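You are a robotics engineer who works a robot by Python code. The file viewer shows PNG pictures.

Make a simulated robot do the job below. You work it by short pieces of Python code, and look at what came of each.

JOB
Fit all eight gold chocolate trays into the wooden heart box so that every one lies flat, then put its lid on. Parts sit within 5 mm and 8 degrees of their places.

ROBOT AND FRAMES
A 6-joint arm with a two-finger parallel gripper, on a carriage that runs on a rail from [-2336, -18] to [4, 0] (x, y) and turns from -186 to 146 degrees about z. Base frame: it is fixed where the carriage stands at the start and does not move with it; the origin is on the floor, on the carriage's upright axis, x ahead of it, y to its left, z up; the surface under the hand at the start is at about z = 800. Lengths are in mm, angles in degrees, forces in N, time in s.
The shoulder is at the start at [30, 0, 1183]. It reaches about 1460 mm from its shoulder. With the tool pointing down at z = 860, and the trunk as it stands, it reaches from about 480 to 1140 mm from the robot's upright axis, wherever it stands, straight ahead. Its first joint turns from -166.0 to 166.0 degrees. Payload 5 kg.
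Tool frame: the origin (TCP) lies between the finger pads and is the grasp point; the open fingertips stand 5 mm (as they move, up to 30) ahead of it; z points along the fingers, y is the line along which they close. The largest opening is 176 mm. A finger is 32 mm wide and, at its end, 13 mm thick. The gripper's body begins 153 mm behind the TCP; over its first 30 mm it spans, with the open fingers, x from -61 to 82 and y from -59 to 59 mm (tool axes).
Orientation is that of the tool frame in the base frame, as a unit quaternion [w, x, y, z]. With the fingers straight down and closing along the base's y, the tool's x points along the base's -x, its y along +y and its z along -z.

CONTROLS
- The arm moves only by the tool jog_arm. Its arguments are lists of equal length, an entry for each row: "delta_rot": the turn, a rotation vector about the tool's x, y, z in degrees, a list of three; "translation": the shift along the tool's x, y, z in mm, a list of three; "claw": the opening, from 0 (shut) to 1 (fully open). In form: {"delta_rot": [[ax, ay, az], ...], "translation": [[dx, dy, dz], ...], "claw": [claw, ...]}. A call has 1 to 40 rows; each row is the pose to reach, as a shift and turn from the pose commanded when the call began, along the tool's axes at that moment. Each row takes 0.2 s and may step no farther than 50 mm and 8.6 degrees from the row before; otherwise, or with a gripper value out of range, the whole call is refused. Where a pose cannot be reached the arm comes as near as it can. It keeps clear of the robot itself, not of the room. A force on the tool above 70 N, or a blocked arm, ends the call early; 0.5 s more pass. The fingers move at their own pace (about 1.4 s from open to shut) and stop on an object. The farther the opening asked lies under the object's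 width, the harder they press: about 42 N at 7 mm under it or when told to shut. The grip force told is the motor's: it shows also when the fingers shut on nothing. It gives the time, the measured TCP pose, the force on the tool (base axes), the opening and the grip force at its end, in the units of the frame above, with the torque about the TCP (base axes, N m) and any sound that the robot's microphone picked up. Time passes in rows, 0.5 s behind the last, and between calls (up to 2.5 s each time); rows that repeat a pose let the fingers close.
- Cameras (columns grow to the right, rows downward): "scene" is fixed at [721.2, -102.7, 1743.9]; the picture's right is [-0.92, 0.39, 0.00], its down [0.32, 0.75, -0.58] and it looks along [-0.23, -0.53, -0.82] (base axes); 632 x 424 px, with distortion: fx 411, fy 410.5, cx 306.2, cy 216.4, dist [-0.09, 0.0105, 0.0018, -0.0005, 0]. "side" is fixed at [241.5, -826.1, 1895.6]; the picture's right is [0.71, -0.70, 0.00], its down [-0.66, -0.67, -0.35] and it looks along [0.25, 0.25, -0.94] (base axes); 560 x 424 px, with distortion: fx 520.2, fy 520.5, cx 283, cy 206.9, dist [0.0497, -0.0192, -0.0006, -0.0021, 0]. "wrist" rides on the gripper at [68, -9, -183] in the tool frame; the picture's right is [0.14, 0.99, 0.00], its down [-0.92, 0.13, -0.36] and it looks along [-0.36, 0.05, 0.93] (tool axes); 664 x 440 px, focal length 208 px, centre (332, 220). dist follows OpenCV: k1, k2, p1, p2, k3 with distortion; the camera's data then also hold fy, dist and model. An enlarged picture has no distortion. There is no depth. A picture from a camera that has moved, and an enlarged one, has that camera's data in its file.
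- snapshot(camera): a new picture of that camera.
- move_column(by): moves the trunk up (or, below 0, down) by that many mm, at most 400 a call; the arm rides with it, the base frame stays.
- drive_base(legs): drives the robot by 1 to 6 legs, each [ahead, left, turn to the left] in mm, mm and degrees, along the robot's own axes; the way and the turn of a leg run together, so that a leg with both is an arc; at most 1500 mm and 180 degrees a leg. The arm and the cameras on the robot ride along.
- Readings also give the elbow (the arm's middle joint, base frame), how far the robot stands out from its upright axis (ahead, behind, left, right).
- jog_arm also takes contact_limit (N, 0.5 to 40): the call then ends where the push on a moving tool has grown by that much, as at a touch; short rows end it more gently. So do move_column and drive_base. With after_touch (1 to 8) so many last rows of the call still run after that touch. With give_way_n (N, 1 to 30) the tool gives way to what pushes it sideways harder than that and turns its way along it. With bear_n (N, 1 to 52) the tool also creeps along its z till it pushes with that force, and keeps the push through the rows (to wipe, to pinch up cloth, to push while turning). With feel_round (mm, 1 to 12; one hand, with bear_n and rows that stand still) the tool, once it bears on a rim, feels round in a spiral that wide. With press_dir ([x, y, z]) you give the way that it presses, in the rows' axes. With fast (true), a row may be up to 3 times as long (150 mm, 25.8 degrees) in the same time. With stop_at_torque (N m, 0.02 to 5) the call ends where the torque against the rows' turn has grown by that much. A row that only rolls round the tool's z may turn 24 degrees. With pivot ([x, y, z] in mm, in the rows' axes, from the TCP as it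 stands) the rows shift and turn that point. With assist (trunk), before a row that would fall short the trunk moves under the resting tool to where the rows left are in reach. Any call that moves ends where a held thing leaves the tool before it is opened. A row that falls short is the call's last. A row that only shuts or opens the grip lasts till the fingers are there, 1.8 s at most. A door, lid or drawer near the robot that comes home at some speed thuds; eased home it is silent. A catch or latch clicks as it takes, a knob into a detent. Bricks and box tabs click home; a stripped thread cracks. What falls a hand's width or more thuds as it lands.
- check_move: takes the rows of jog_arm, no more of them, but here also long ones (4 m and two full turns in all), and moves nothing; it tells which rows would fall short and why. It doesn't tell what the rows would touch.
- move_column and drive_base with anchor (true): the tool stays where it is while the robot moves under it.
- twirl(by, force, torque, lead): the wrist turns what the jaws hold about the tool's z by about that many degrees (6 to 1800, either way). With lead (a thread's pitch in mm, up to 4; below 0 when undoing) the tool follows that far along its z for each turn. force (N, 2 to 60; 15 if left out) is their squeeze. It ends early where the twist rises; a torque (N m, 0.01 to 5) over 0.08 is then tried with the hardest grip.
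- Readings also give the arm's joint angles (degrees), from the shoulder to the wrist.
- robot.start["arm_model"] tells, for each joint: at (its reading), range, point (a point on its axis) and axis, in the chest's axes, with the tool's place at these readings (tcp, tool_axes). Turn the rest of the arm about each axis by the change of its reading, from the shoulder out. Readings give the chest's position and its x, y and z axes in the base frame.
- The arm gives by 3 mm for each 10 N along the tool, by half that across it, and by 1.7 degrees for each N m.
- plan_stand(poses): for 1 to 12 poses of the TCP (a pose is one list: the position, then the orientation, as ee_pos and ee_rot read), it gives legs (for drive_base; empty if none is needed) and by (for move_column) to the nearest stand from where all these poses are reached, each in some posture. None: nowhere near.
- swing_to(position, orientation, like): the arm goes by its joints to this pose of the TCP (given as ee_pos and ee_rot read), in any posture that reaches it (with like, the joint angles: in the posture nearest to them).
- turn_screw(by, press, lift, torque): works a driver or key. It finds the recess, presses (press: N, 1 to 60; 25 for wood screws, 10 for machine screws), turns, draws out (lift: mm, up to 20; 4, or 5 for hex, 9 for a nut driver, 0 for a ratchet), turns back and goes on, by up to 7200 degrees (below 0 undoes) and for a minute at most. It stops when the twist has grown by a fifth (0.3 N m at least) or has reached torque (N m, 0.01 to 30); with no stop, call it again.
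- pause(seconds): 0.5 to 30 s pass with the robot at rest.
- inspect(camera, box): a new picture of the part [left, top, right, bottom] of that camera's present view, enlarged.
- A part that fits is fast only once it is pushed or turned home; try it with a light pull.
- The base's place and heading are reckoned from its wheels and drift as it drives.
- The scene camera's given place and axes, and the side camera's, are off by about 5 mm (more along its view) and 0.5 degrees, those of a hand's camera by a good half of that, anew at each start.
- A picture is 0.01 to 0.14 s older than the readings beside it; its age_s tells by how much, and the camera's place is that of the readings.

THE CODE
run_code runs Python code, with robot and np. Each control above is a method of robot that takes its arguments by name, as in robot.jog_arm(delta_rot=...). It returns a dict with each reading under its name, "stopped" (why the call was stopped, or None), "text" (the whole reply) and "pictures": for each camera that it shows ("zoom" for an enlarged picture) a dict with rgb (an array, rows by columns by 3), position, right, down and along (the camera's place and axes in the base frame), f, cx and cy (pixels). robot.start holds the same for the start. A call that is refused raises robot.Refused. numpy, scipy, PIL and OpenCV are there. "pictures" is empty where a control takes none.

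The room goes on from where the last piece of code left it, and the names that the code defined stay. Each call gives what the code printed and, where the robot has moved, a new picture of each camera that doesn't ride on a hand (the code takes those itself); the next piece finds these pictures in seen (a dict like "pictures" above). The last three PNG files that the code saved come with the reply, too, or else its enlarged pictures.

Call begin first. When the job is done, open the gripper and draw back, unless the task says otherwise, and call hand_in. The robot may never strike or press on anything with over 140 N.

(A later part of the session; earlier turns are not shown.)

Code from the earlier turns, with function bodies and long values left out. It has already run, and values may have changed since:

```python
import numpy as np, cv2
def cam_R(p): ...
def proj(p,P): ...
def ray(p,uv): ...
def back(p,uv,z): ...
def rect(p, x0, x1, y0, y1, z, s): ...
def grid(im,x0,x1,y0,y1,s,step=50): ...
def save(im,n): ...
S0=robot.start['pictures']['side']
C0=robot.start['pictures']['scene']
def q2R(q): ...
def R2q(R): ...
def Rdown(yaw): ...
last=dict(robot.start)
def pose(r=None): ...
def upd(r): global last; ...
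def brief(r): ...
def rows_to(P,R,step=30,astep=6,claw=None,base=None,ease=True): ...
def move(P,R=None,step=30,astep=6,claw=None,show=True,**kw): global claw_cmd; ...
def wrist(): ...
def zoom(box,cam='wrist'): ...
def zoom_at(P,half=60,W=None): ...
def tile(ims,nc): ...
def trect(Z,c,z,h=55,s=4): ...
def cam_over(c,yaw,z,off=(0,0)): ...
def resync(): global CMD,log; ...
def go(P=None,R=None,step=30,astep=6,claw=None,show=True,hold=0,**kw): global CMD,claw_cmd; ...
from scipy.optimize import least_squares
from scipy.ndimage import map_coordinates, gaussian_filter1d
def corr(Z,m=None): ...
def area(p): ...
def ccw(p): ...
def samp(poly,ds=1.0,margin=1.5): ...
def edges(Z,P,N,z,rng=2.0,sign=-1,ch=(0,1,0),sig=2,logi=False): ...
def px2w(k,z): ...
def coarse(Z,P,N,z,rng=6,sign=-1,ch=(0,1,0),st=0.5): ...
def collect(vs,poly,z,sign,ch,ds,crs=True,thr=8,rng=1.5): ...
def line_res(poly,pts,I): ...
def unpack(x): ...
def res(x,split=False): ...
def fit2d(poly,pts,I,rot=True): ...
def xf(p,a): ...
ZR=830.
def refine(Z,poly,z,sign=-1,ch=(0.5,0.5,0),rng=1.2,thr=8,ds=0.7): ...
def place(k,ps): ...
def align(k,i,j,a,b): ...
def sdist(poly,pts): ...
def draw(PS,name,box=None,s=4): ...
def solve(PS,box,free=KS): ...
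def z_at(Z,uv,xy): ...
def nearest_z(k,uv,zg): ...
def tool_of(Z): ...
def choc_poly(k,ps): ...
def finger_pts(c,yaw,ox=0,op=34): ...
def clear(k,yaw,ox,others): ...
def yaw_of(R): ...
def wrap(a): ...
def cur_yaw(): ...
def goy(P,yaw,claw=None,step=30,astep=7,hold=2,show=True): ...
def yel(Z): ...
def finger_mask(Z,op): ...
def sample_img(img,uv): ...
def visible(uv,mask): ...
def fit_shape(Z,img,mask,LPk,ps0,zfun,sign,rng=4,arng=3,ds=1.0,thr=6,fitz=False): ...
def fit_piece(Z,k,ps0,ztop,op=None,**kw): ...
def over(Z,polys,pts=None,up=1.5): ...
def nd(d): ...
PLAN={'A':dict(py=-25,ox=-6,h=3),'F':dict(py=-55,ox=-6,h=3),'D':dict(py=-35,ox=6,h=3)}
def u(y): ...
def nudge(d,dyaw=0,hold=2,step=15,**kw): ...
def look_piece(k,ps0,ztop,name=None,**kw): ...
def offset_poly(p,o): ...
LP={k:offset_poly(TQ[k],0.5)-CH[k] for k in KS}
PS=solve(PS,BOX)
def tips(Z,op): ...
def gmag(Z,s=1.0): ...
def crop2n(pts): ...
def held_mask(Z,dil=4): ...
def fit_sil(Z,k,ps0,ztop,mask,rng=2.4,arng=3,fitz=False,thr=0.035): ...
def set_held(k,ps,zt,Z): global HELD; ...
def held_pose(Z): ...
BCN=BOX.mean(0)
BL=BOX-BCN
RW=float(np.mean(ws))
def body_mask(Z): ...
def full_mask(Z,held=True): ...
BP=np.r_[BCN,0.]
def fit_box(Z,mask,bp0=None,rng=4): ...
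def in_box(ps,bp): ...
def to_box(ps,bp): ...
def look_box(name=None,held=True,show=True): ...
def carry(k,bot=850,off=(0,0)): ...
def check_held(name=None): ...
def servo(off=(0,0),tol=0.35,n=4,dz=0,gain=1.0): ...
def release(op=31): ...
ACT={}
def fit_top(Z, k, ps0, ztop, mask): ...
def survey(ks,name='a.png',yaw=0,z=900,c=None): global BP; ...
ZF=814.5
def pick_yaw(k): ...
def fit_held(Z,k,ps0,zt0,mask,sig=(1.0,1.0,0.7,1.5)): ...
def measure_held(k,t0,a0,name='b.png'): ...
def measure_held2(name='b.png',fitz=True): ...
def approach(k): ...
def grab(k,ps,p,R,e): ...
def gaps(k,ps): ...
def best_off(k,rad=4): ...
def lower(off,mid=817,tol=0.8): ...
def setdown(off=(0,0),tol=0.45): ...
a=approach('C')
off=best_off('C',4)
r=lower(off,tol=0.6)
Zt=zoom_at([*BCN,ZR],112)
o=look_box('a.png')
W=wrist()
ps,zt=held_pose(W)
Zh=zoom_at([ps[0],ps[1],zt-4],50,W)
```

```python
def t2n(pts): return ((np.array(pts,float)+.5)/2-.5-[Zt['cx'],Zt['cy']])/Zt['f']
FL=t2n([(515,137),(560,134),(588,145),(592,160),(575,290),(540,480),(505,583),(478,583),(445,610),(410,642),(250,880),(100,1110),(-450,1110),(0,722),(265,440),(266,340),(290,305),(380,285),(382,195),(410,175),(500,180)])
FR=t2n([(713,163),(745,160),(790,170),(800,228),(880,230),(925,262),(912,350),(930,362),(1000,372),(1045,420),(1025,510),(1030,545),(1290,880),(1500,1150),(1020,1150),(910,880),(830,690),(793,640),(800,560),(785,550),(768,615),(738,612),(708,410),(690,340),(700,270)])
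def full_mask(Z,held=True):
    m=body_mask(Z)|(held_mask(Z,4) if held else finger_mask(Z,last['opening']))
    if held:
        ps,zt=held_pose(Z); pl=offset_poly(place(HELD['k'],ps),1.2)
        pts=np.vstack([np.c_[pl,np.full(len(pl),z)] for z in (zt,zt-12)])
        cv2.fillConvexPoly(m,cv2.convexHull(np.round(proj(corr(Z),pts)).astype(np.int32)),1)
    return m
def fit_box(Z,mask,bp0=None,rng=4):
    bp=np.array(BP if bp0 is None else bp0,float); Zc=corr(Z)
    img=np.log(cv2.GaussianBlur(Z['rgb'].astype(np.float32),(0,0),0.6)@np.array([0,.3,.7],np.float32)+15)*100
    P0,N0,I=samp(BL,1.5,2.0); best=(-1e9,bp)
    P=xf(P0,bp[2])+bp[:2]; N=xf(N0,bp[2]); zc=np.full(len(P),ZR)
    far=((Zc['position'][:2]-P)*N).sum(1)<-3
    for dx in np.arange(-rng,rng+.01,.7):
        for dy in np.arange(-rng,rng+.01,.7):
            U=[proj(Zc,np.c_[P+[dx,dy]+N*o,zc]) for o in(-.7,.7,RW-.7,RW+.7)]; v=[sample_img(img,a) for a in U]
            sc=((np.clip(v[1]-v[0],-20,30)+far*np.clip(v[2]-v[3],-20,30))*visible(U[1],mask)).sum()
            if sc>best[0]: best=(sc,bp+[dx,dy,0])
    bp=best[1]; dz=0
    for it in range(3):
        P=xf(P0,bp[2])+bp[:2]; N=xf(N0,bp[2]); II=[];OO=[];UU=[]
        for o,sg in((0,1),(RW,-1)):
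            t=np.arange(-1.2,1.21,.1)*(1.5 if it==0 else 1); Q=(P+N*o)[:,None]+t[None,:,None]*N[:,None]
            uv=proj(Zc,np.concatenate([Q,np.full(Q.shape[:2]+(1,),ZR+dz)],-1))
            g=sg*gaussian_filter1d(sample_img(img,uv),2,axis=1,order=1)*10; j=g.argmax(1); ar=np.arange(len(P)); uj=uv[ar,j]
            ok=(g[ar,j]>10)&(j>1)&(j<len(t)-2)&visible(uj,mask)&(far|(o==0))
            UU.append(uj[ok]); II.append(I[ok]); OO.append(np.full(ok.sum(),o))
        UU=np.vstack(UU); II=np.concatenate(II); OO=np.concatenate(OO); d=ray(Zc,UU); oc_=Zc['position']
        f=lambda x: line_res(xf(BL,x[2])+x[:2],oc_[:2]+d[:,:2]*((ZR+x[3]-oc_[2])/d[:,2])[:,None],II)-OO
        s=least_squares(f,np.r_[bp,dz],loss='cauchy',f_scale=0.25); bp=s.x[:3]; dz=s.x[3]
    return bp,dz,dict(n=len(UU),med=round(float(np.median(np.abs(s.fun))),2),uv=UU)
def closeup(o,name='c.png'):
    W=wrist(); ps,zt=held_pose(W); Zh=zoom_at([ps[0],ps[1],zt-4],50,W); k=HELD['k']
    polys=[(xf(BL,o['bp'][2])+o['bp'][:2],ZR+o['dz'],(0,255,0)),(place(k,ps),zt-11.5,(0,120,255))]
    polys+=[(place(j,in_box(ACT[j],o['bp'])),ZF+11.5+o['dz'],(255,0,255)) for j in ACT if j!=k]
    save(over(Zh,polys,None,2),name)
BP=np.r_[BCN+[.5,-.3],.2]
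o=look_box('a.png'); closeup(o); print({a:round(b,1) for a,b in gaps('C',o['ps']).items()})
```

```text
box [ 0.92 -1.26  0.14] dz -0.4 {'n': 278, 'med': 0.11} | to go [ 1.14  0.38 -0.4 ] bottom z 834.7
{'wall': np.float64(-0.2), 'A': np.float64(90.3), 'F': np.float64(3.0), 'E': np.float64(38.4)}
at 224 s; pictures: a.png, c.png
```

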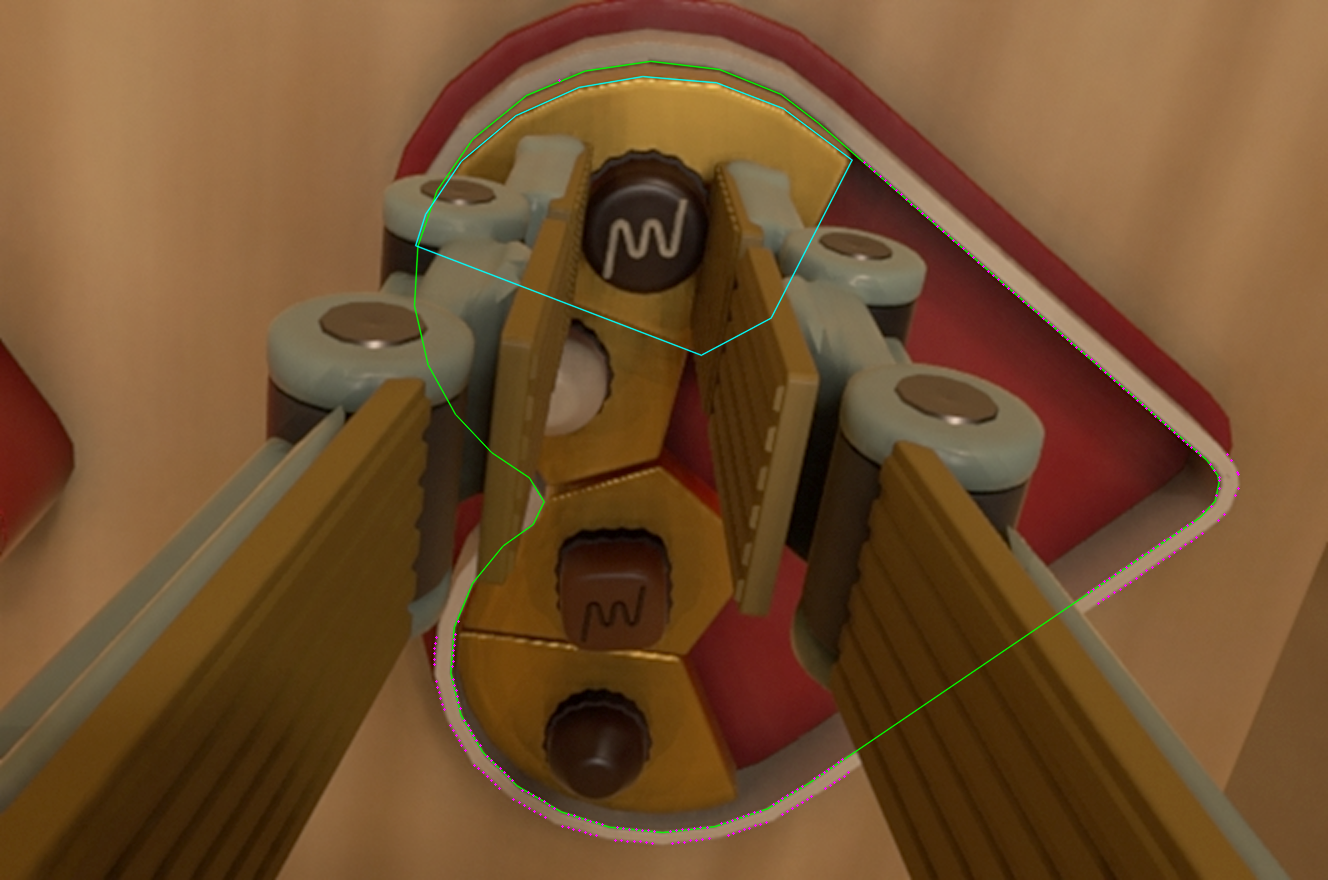

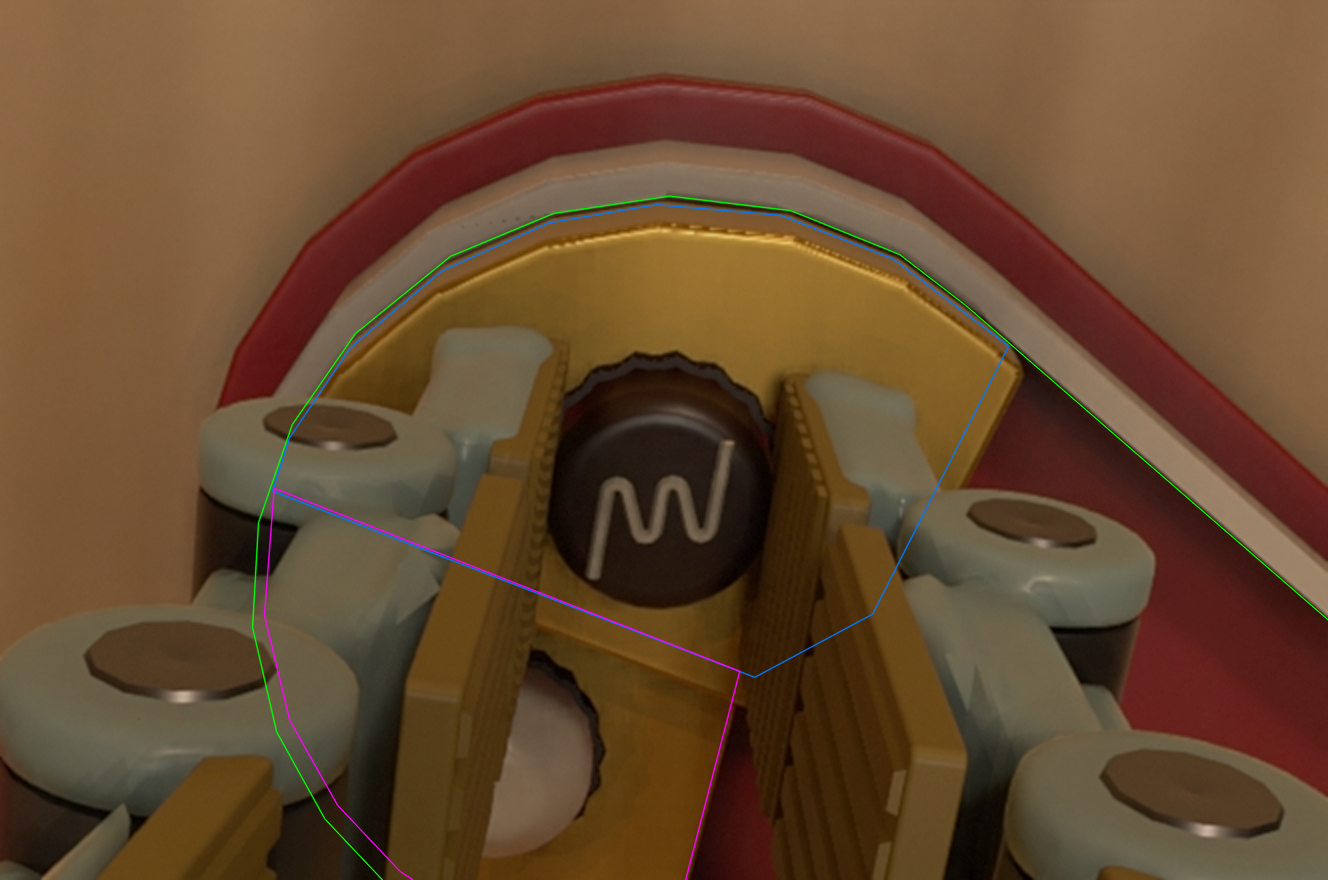

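```python
def descend(off,tol=0.5,stages=(828.5,824,817)):
    for zb in stages:
        o=servo(off,tol=tol,n=3,gain=0.85)
        r=nudge([0,0,zb-o['bot']],step=1.5,hold=0,contact_limit=3.5,show=False)
        upd(robot.pause(seconds=0.5))
        if r['stopped']: o=look_box(); closeup(o); return r
        tol=max(tol,0.8)
    return r
r=descend((0.9,0.5))
if not r['stopped']: o=setdown((-0.1,-0.2))
```

```text
box [ 0.93 -1.26  0.15] dz -0.4 {'n': 278, 'med': 0.11} | to go [ 1.15  0.38 -0.4 ] bottom z 834.7
   F [-0.2, 1.1, -1.3]
box [1.27 0.27 0.14] dz 0.8 {'n': 321, 'med': 0.1} | to go [-0.48 -0.9   0.05] bottom z 835.6
   F [-0.5, 1.1, -0.4]
box [1.31 0.23 0.14] dz 0.6 {'n': 321, 'med': 0.1} | to go [-0.44 -0.86  0.05] bottom z 835.7
   F [0.9, -0.1, 0.6]
box [1.32 0.22 0.13] dz 0.6 {'n': 321, 'med': 0.1} | to go [-0.44 -0.86  0.05] bottom z 835.7
box [-0.22 -1.42  0.19] dz -0.9 {'n': 326, 'med': 0.1} | to go [-0.65 -0.24  0.1 ] bottom z 828.4
t=229.3 pos=[745.8, -601.5, 870.7] yaw=-0.00 tilt=0.11 F=[0.2, 0.1, 0.5] M=[0.02, 0.02, 0.01] open=22.9 gf=23.8 stop=stopped in row 2: the force on the tool changed by as much as was asked; the commanded pose now lies on the row's line, as far along as the tool got j=[40.1, 57.0, 0.0, 77.4, 0.1, 45.7, -40.1]
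box [-0.18 -1.38  0.19] dz -0.8 {'n': 327, 'med': 0.1} | to go [-0.7  -0.25  0.1 ] bottom z 828.2
at 230 s; pictures: scene, side, c.png
```

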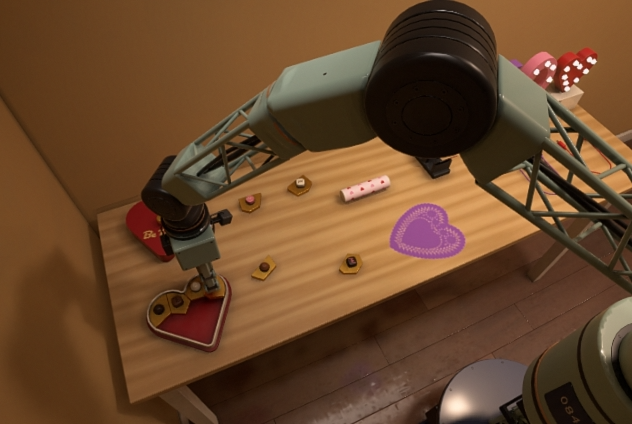

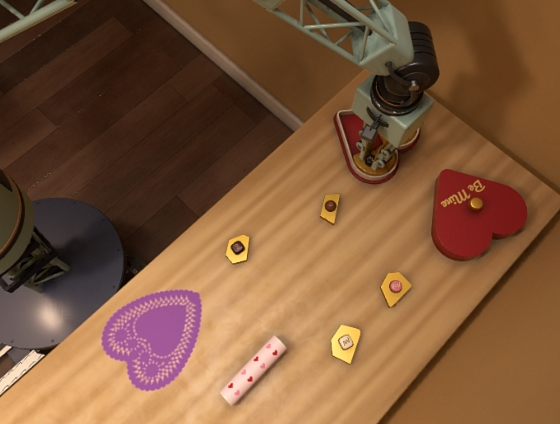

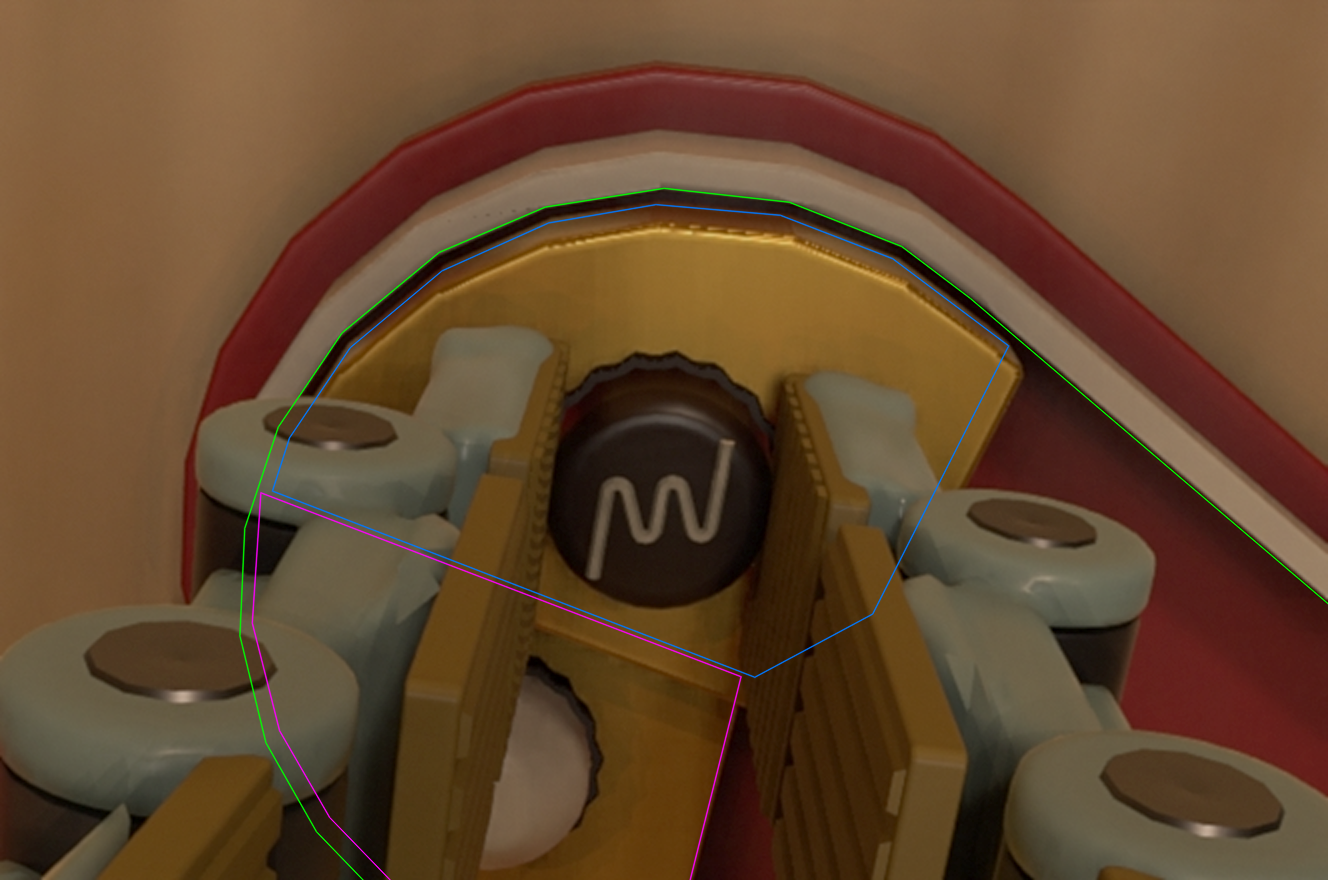

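```python
def probe(d=3.5):
    r0=upd(robot.pause(seconds=1.5))
    nudge([0,0,-d],hold=3,show=False); r=upd(robot.pause(seconds=1.5))
    F=np.array(r['contact_force'])-r0['contact_force']; M=np.array(r['moment'])
    Ms=[M]+[np.array(robot.pause(seconds=0.5)['moment']) for i in range(3)]; M=np.mean(Ms,0)*1000
    rz=-(HELD['t'][2]+12)
    print(brief(r)); print('contact from TCP',np.round([(rz*F[0]-M[1])/F[2],(M[0]+rz*F[1])/F[2]],1),F,M)
def fixed_zoom(P,n1='a.png',n2='b.png',w=35):
    c=proj(C0,[P[0]+20,P[1],P[2]]); save(cv2.resize(zoom([c[0]-w,c[1]-w*.7,c[0]+w,c[1]+w*.7],'scene')['rgb'],None,fx=1.6,fy=1.6,interpolation=cv2.INTER_CUBIC),n1)
    c=proj(S0,[P[0]-5,P[1],P[2]]); save(cv2.resize(zoom([c[0]-w,c[1]-w*.7,c[0]+w,c[1]+w*.7],'side')['rgb'],None,fx=1.6,fy=1.6,interpolation=cv2.INTER_CUBIC),n2)
probe(); o=look_box()
fixed_zoom([750,-605,830])
nudge([0,0,3.5])
```

```text
t=233.7 pos=[747.1, -601.8, 867.8] yaw=0.00 tilt=0.16 F=[-1.0, -0.5, 5.2] M=[-0.12, -0.03, -0.01] open=22.9 gf=24.0 stop=None j=[40.1, 57.0, 0.0, 77.6, 0.0, 45.3, -40.0]
contact from TCP [ 12.  -23.1] [-0.3  0.5  4.8] [-90. -45. -10.]
box [ 2.25 -1.12  0.17] dz -1.0 {'n': 320, 'med': 0.1} | to go [-0.78  0.27  0.09] bottom z 826.4
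t=235.9 pos=[746.7, -602.9, 868.5] yaw=0.11 tilt=0.16 F=[0.5, 0.9, -0.2] M=[0.02, 0.0, -0.01] open=22.9 gf=23.5 stop=None j=[40.1, 57.0, 0.0, 77.4, 0.1, 45.7, -40.1]
at 236 s; pictures: scene, side, a.png, b.png
```

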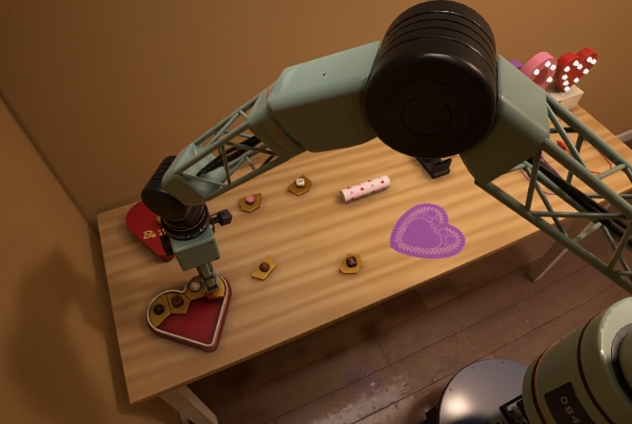

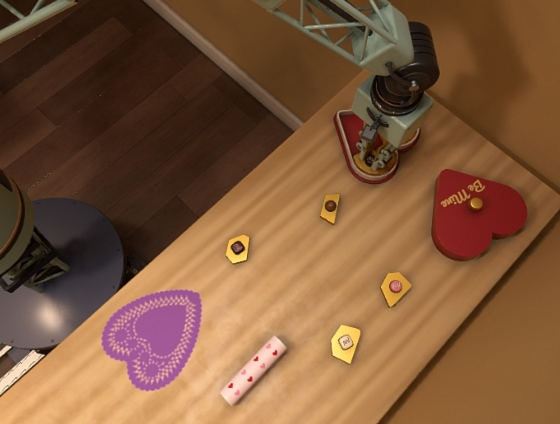

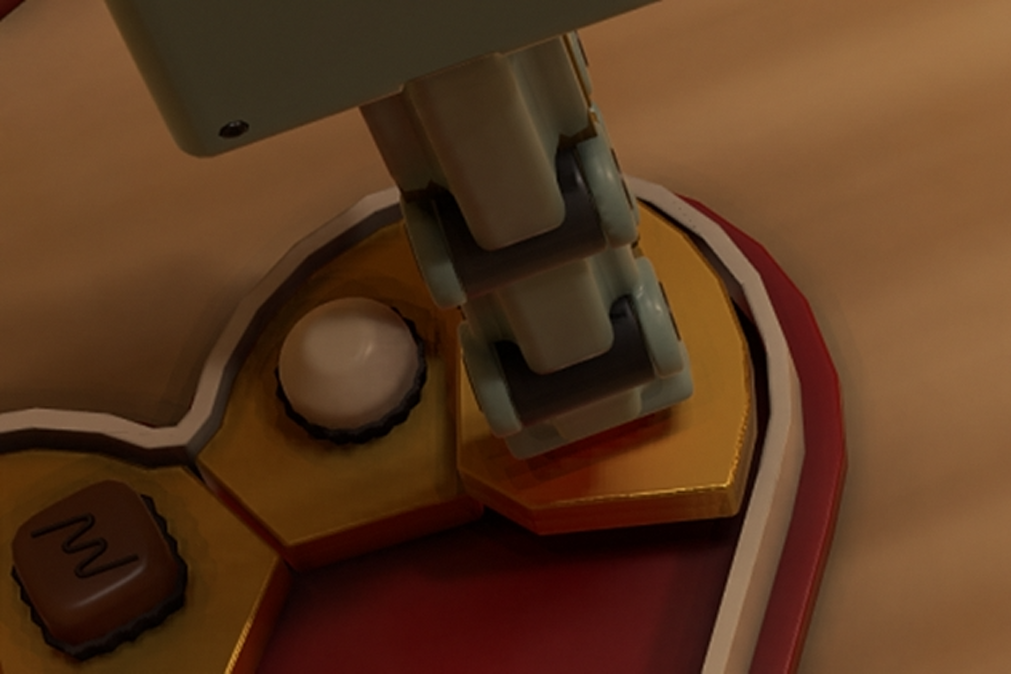

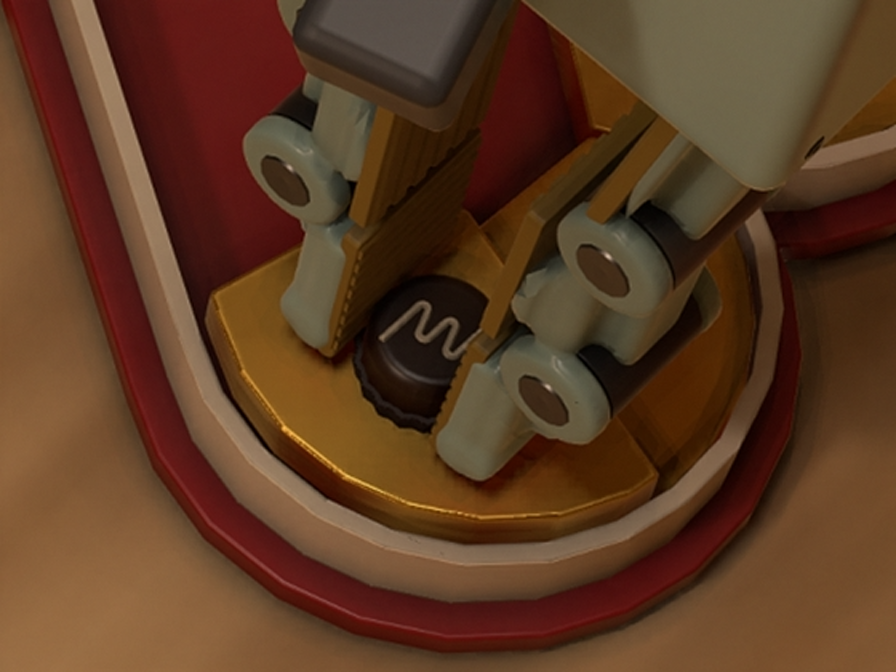

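```python
nudge([0,0,0.8],show=False)
o=servo((-0.3,0.1),tol=0.35,n=3,gain=0.9)
r=nudge([0,0,818-o['bot']],step=1.5,hold=0,contact_limit=3.5)
upd(robot.pause(seconds=0.5)); o=look_box(); closeup(o)
```

```text
box [1.54 0.09 0.19] dz -0.5 {'n': 327, 'med': 0.1} | to go [-0.73  0.14  0.1 ] bottom z 827.5
   F [0.6, 0.3, 0.1]
box [ 2.13 -0.92  0.22] dz 0.1 {'n': 288, 'med': 0.11} | to go [0.55 0.79 0.09] bottom z 828.2
   F [-0.1, 0.2, -0.6]
box [ 1.26 -0.92  0.26] dz -0.7 {'n': 298, 'med': 0.1} | to go [-0.05 -0.74  0.09] bottom z 828.5
   F [-0.3, 0.8, -0.7]
box [ 1.28 -0.87  0.26] dz -0.8 {'n': 298, 'med': 0.1} | to go [-0.04 -0.7   0.09] bottom z 828.5
t=241.0 pos=[744.5, -602.4, 859.3] yaw=0.11 tilt=0.16 F=[0.5, -0.4, -0.4] M=[0.01, -0.01, 0.0] open=22.9 gf=24.2 stop=None j=[40.1, 57.5, 0.0, 77.7, 0.1, 45.0, -40.1]
box [2.32 0.09 0.23] dz -0.1 {'n': 294, 'med': 0.11} | to go [ 0.35 -0.78  0.11] bottom z 818.5
at 242 s; pictures: scene, side, c.png
```

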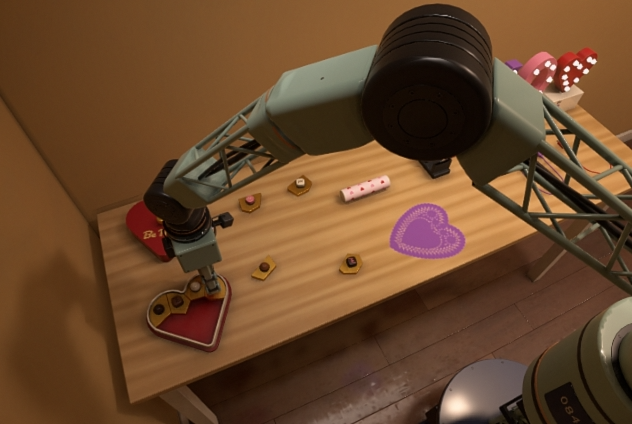

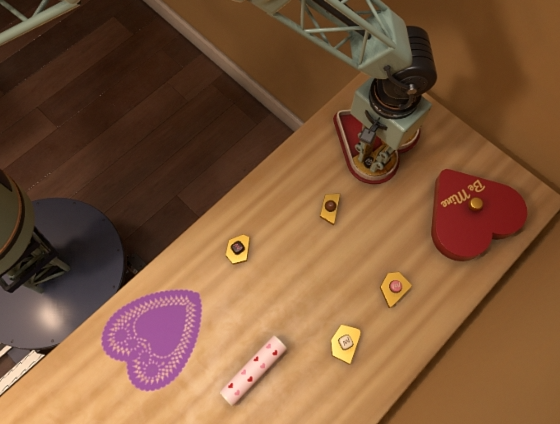

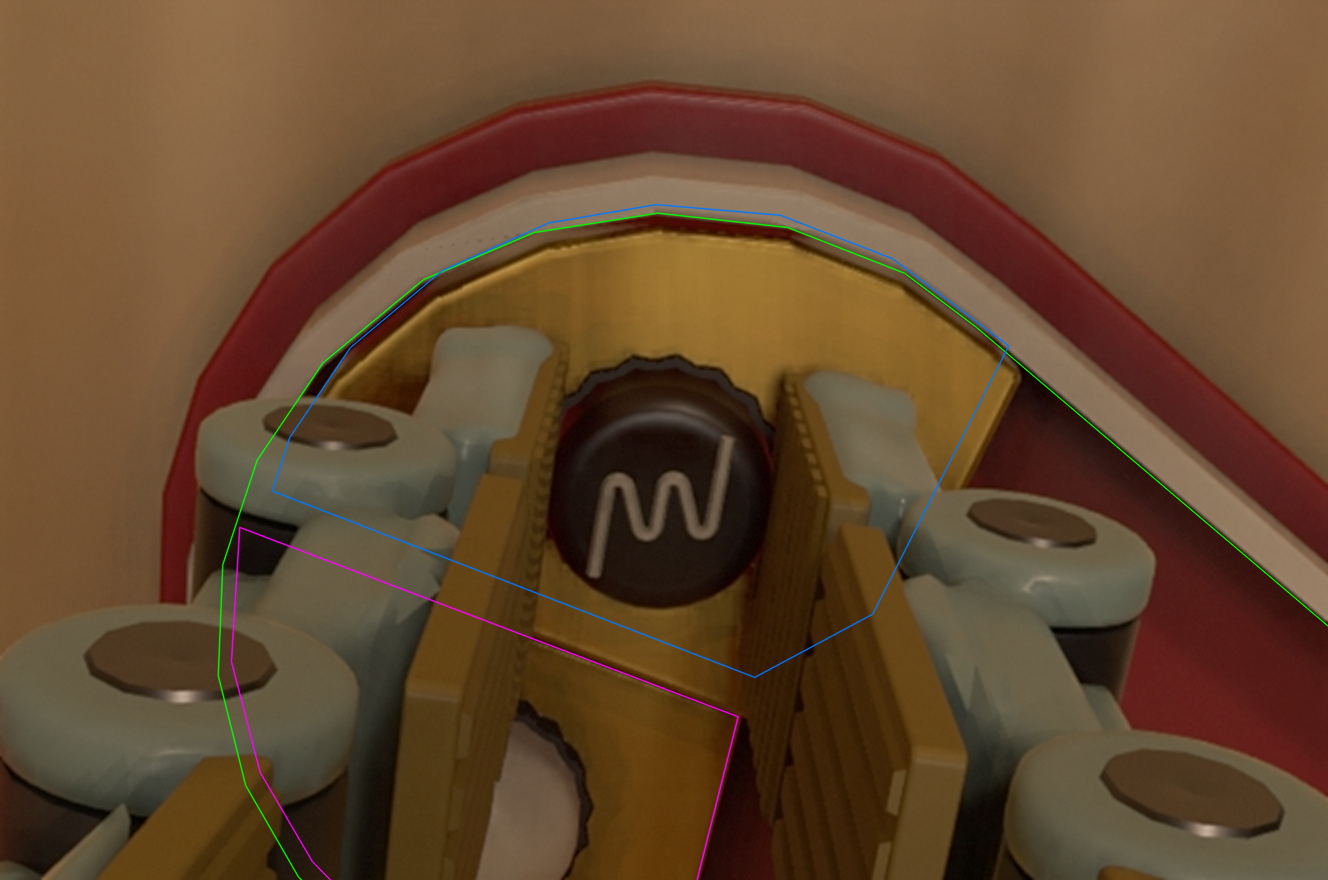

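```python
nudge([0,-0.8,0],show=False)
r=nudge([0,0,-8],step=1,hold=0,contact_limit=4)
upd(robot.pause(seconds=0.6)); o=look_box(); closeup(o,'b.png')
release()
o=survey('AFEC','c.png',c=BCN+[-10,-10],yaw=-60)
```

```text
t=243.8 pos=[744.5, -602.5, 858.0] yaw=0.11 tilt=0.11 F=[-0.6, 0.5, -0.8] M=[-0.02, -0.01, -0.01] open=22.9 gf=24.3 stop=stopped in row 5: the force on the tool changed by as much as was asked; the commanded pose now lies on the row's line, as far along as the tool got j=[40.1, 57.6, 0.0, 77.6, 0.1, 44.9, -40.2]
box [ 1.46 -0.01  0.29] dz -1.0 {'n': 298, 'med': 0.11} | to go [0.72 0.24 0.15] bottom z 816.3
t=245.5 pos=[744.5, -602.5, 858.0] yaw=0.11 tilt=0.16 F=[-0.3, -0.4, 0.2] M=[0.04, -0.05, -0.01] open=30.8 gf=0.1 stop=None j=[40.1, 57.6, 0.0, 77.6, 0.1, 44.9, -40.2]
box [ 0.79 -0.61  0.2 ] dz 1.6 {'n': 583, 'med': 0.1}
A off [ 0.  -0.6  0.1] {'n': 155, 'of': 177, 'med': 0.18, 'dz': 0.0} wall gap 0.48
F off [ 0.74 -0.49  0.15] {'n': 165, 'of': 165, 'med': 0.2, 'dz': 0.0} wall gap 0.06
E off [0.62 0.12 0.29] {'n': 170, 'of': 170, 'med': 0.05, 'dz': 0.0} wall gap 0.75
C off [ 0.86 -0.38 -0.18] {'n': 182, 'of': 182, 'med': 0.2, 'dz': 0.0} wall gap 0.85
at 251 s; pictures: scene, side, b.png, c.png
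```

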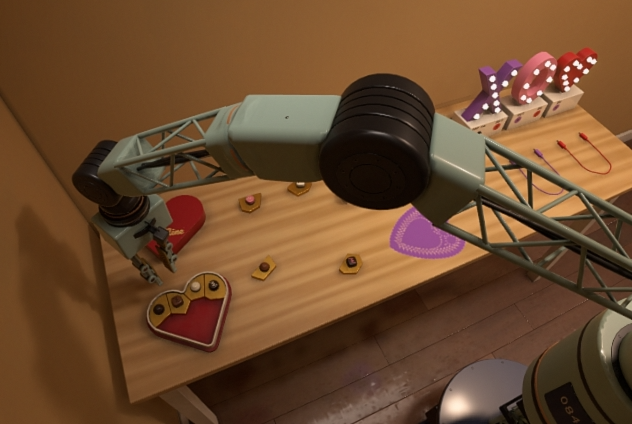

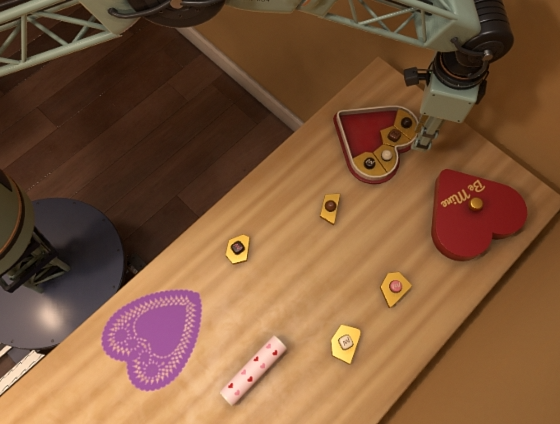

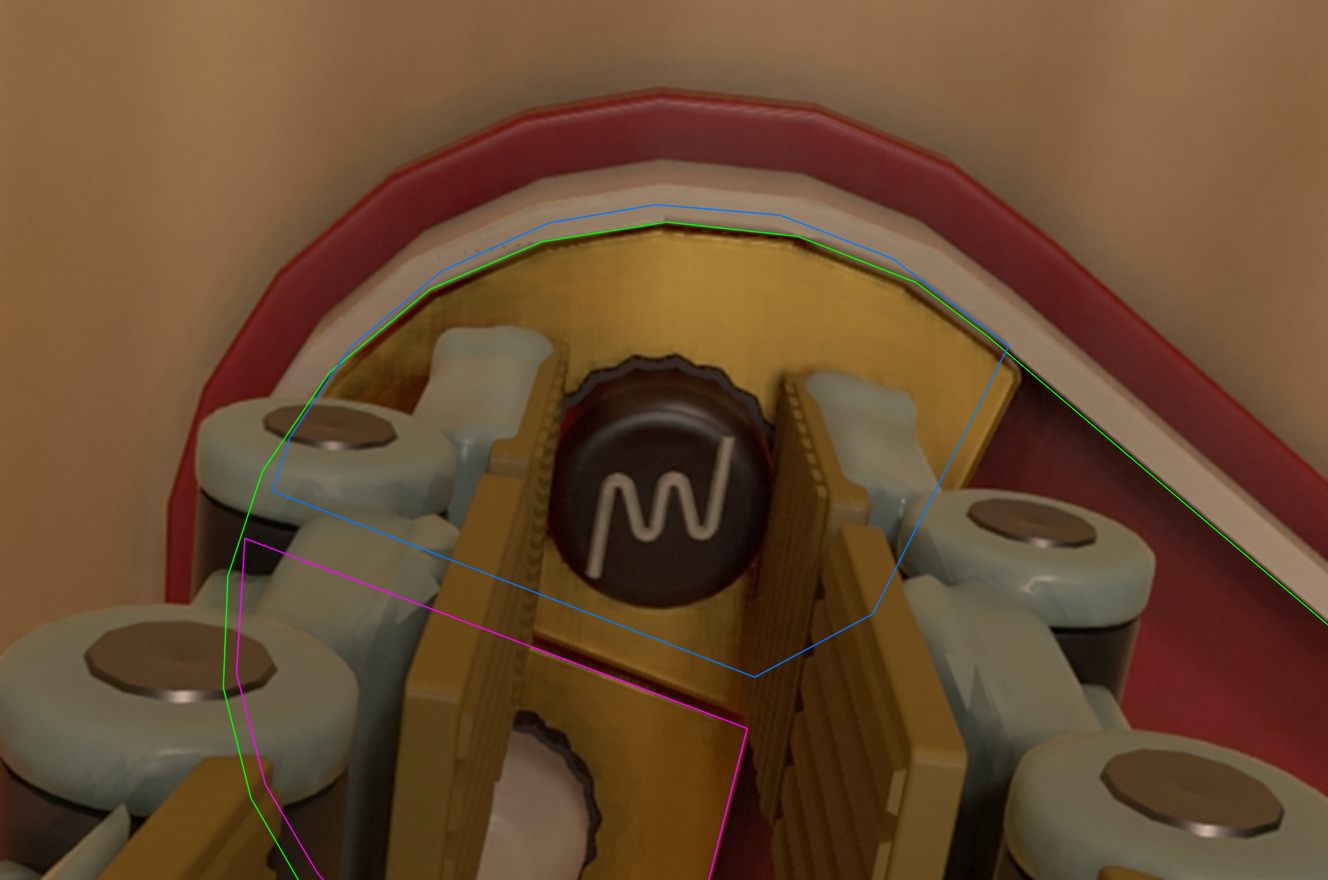

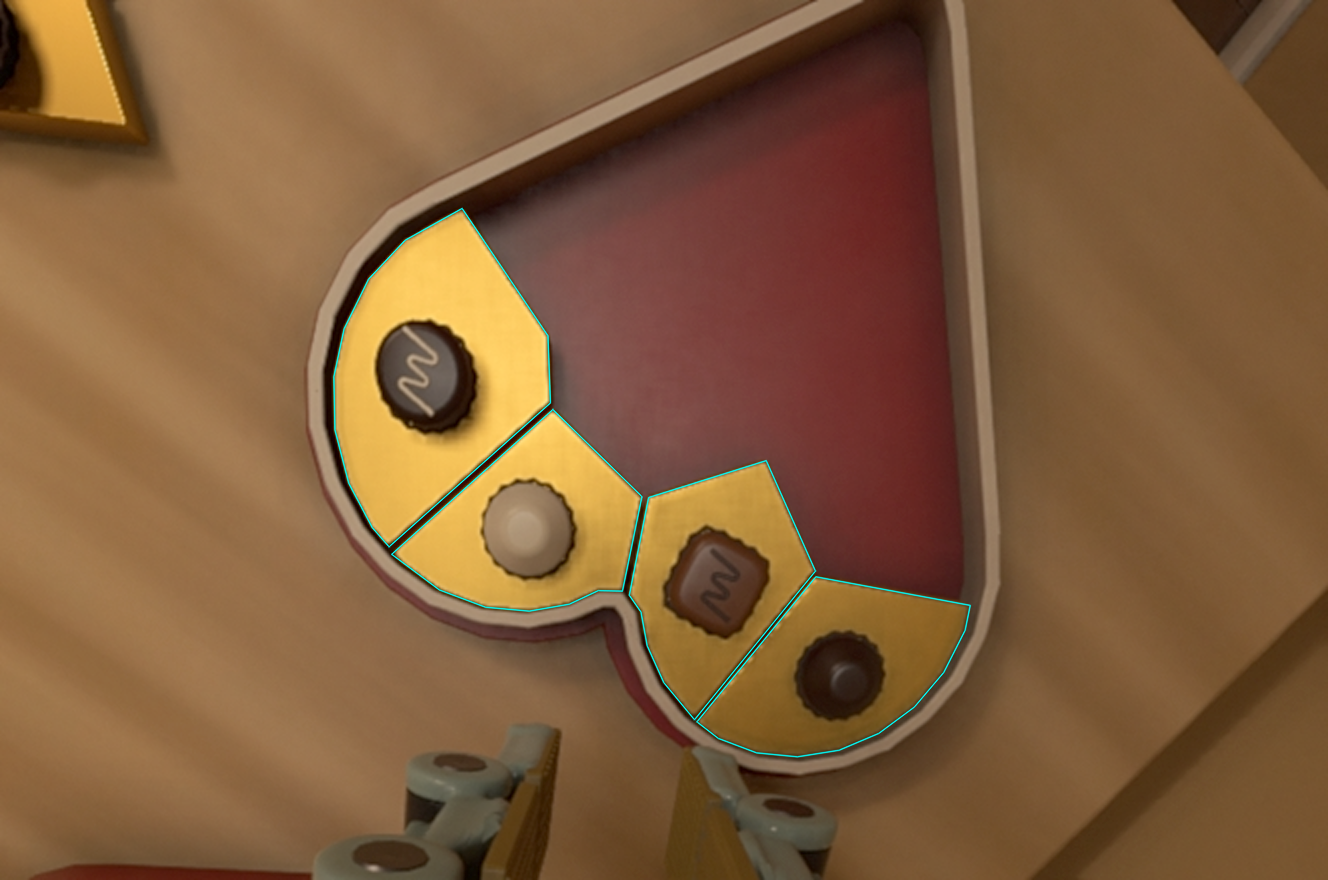

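```python
def fit_top(Z,k,ps0,ztop,mask,fitz=False):
    img=cv2.GaussianBlur(Z['rgb'].astype(np.float32),(0,0),0.5)@np.array([.4,.6,0],np.float32)
    return fit_shape(Z,img,mask,offset_poly(LP[k],-0.5),ps0,lambda P,N,Zc: np.full(len(P),ztop),-1,rng=1.6,arng=1.5,thr=15,fitz=fitz)
bp,dz=o['bp'],o['dz']; W=wrist()
for k in 'AFEC':
    p0=in_box(ACT[k],bp); Zk=zoom_at([*p0[:2],826],52,W)
    ps,d=fit_top(Zk,k,p0,826.5+dz,full_mask(Zk,False),True); e=to_box(ps,bp)-PS[k]
    print(k,e.round(2),nd(d),'top z',826.5+d['dz'])
fixed_zoom([810,-600,830],w=50)
```

```text
A [-0.14 -0.69  0.08] {'n': 155, 'of': 177, 'med': 0.02, 'dz': 0.7} top z 827.2
F [ 0.86 -0.43  0.05] {'n': 165, 'of': 165, 'med': 0.01, 'dz': 1.0} top z 827.5
E [0.65 0.17 0.25] {'n': 170, 'of': 170, 'med': 0.0, 'dz': -0.3} top z 826.2
C [ 1.02 -0.35 -0.28] {'n': 182, 'of': 182, 'med': 0.0, 'dz': 0.7} top z 827.2
at 251 s; pictures: a.png, b.png
```

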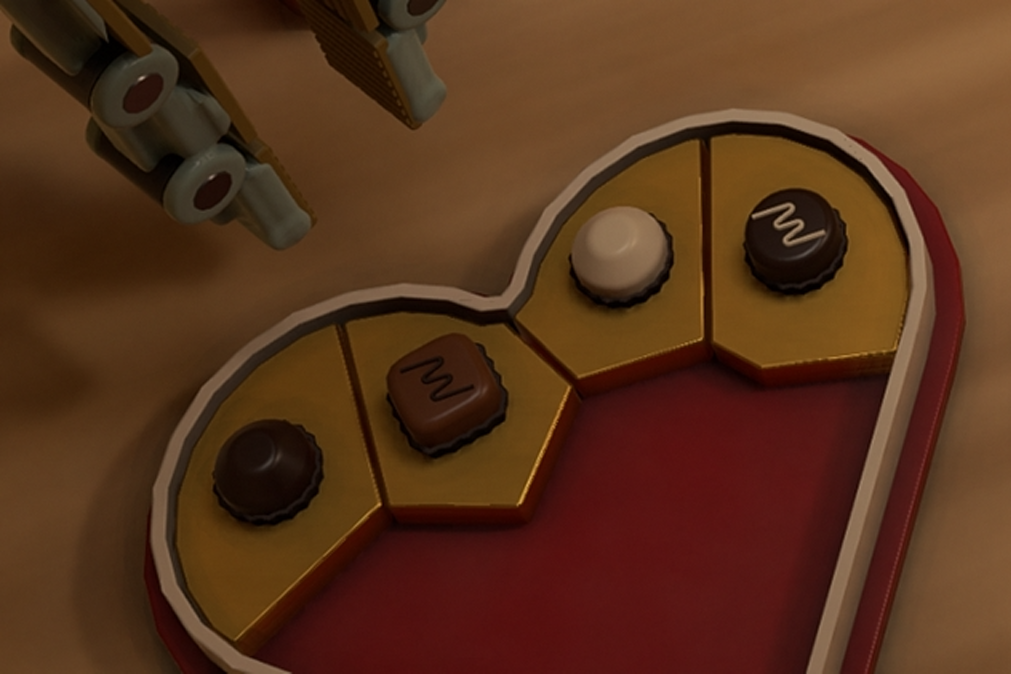

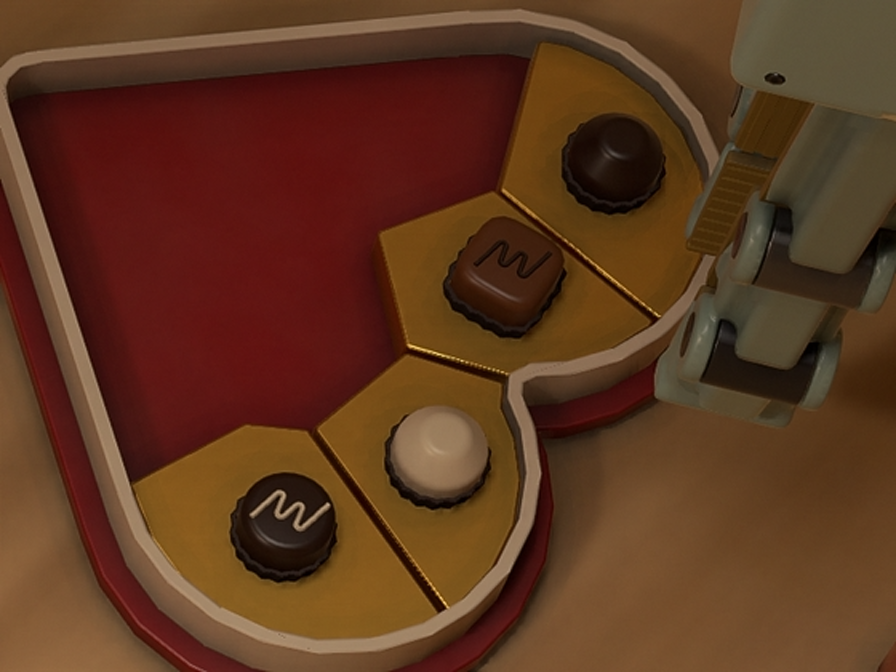

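```python
ZF=815.0
PLAN['D'].update(py=-37,ox=4,h=3.5); PLAN['G']['h']=5.5
print(pick_yaw('D'))
a=approach('D'); grab('D',*a)
```

```text
117.16832565501034
D seen [ 6.1040e+02 -6.0774e+02  1.0000e-01] {'n': 129, 'of': 186, 'med': 0.11, 'dz': 0.0} tool [ 611.3 -603.5  867.2] 116.91
D seen [ 6.0931e+02 -6.0775e+02  4.0000e-02] {'n': 119, 'of': 186, 'med': 0.11, 'dz': 0.0} tool [ 608.4 -603.7  845.8] 116.85
choc in tool [ 4.32  1.05 28.22] tips over tray 4.2 4.3
t=263.6 pos=[608.2, -605.4, 846.2] yaw=117.48 tilt=0.41 F=[0.9, 0.1, -0.1] M=[-0.03, -0.01, -0.01] open=23.1 gf=24.0 stop=None j=[46.4, 52.2, 0.0, 94.2, 0.3, 34.0, -163.9]
t=265.5 pos=[607.3, -603.5, 885.3] yaw=117.48 tilt=0.57 F=[-0.3, 0.8, -0.6] M=[0.01, 0.0, -0.02] open=23.1 gf=23.7 stop=None j=[46.3, 49.5, 0.0, 94.2, 0.2, 36.8, -163.9]
    -0.766 [ 0.22  0.04 -0.47 -0.56]
    -0.765 [ 0.46 -0.07 -0.46  0.72]
    -0.765 [ 0.45 -0.12 -0.45  0.82]
held D [ 4.39  0.39 28.42] -117.32
at 266 s; pictures: scene, side, a.png, b.png
```

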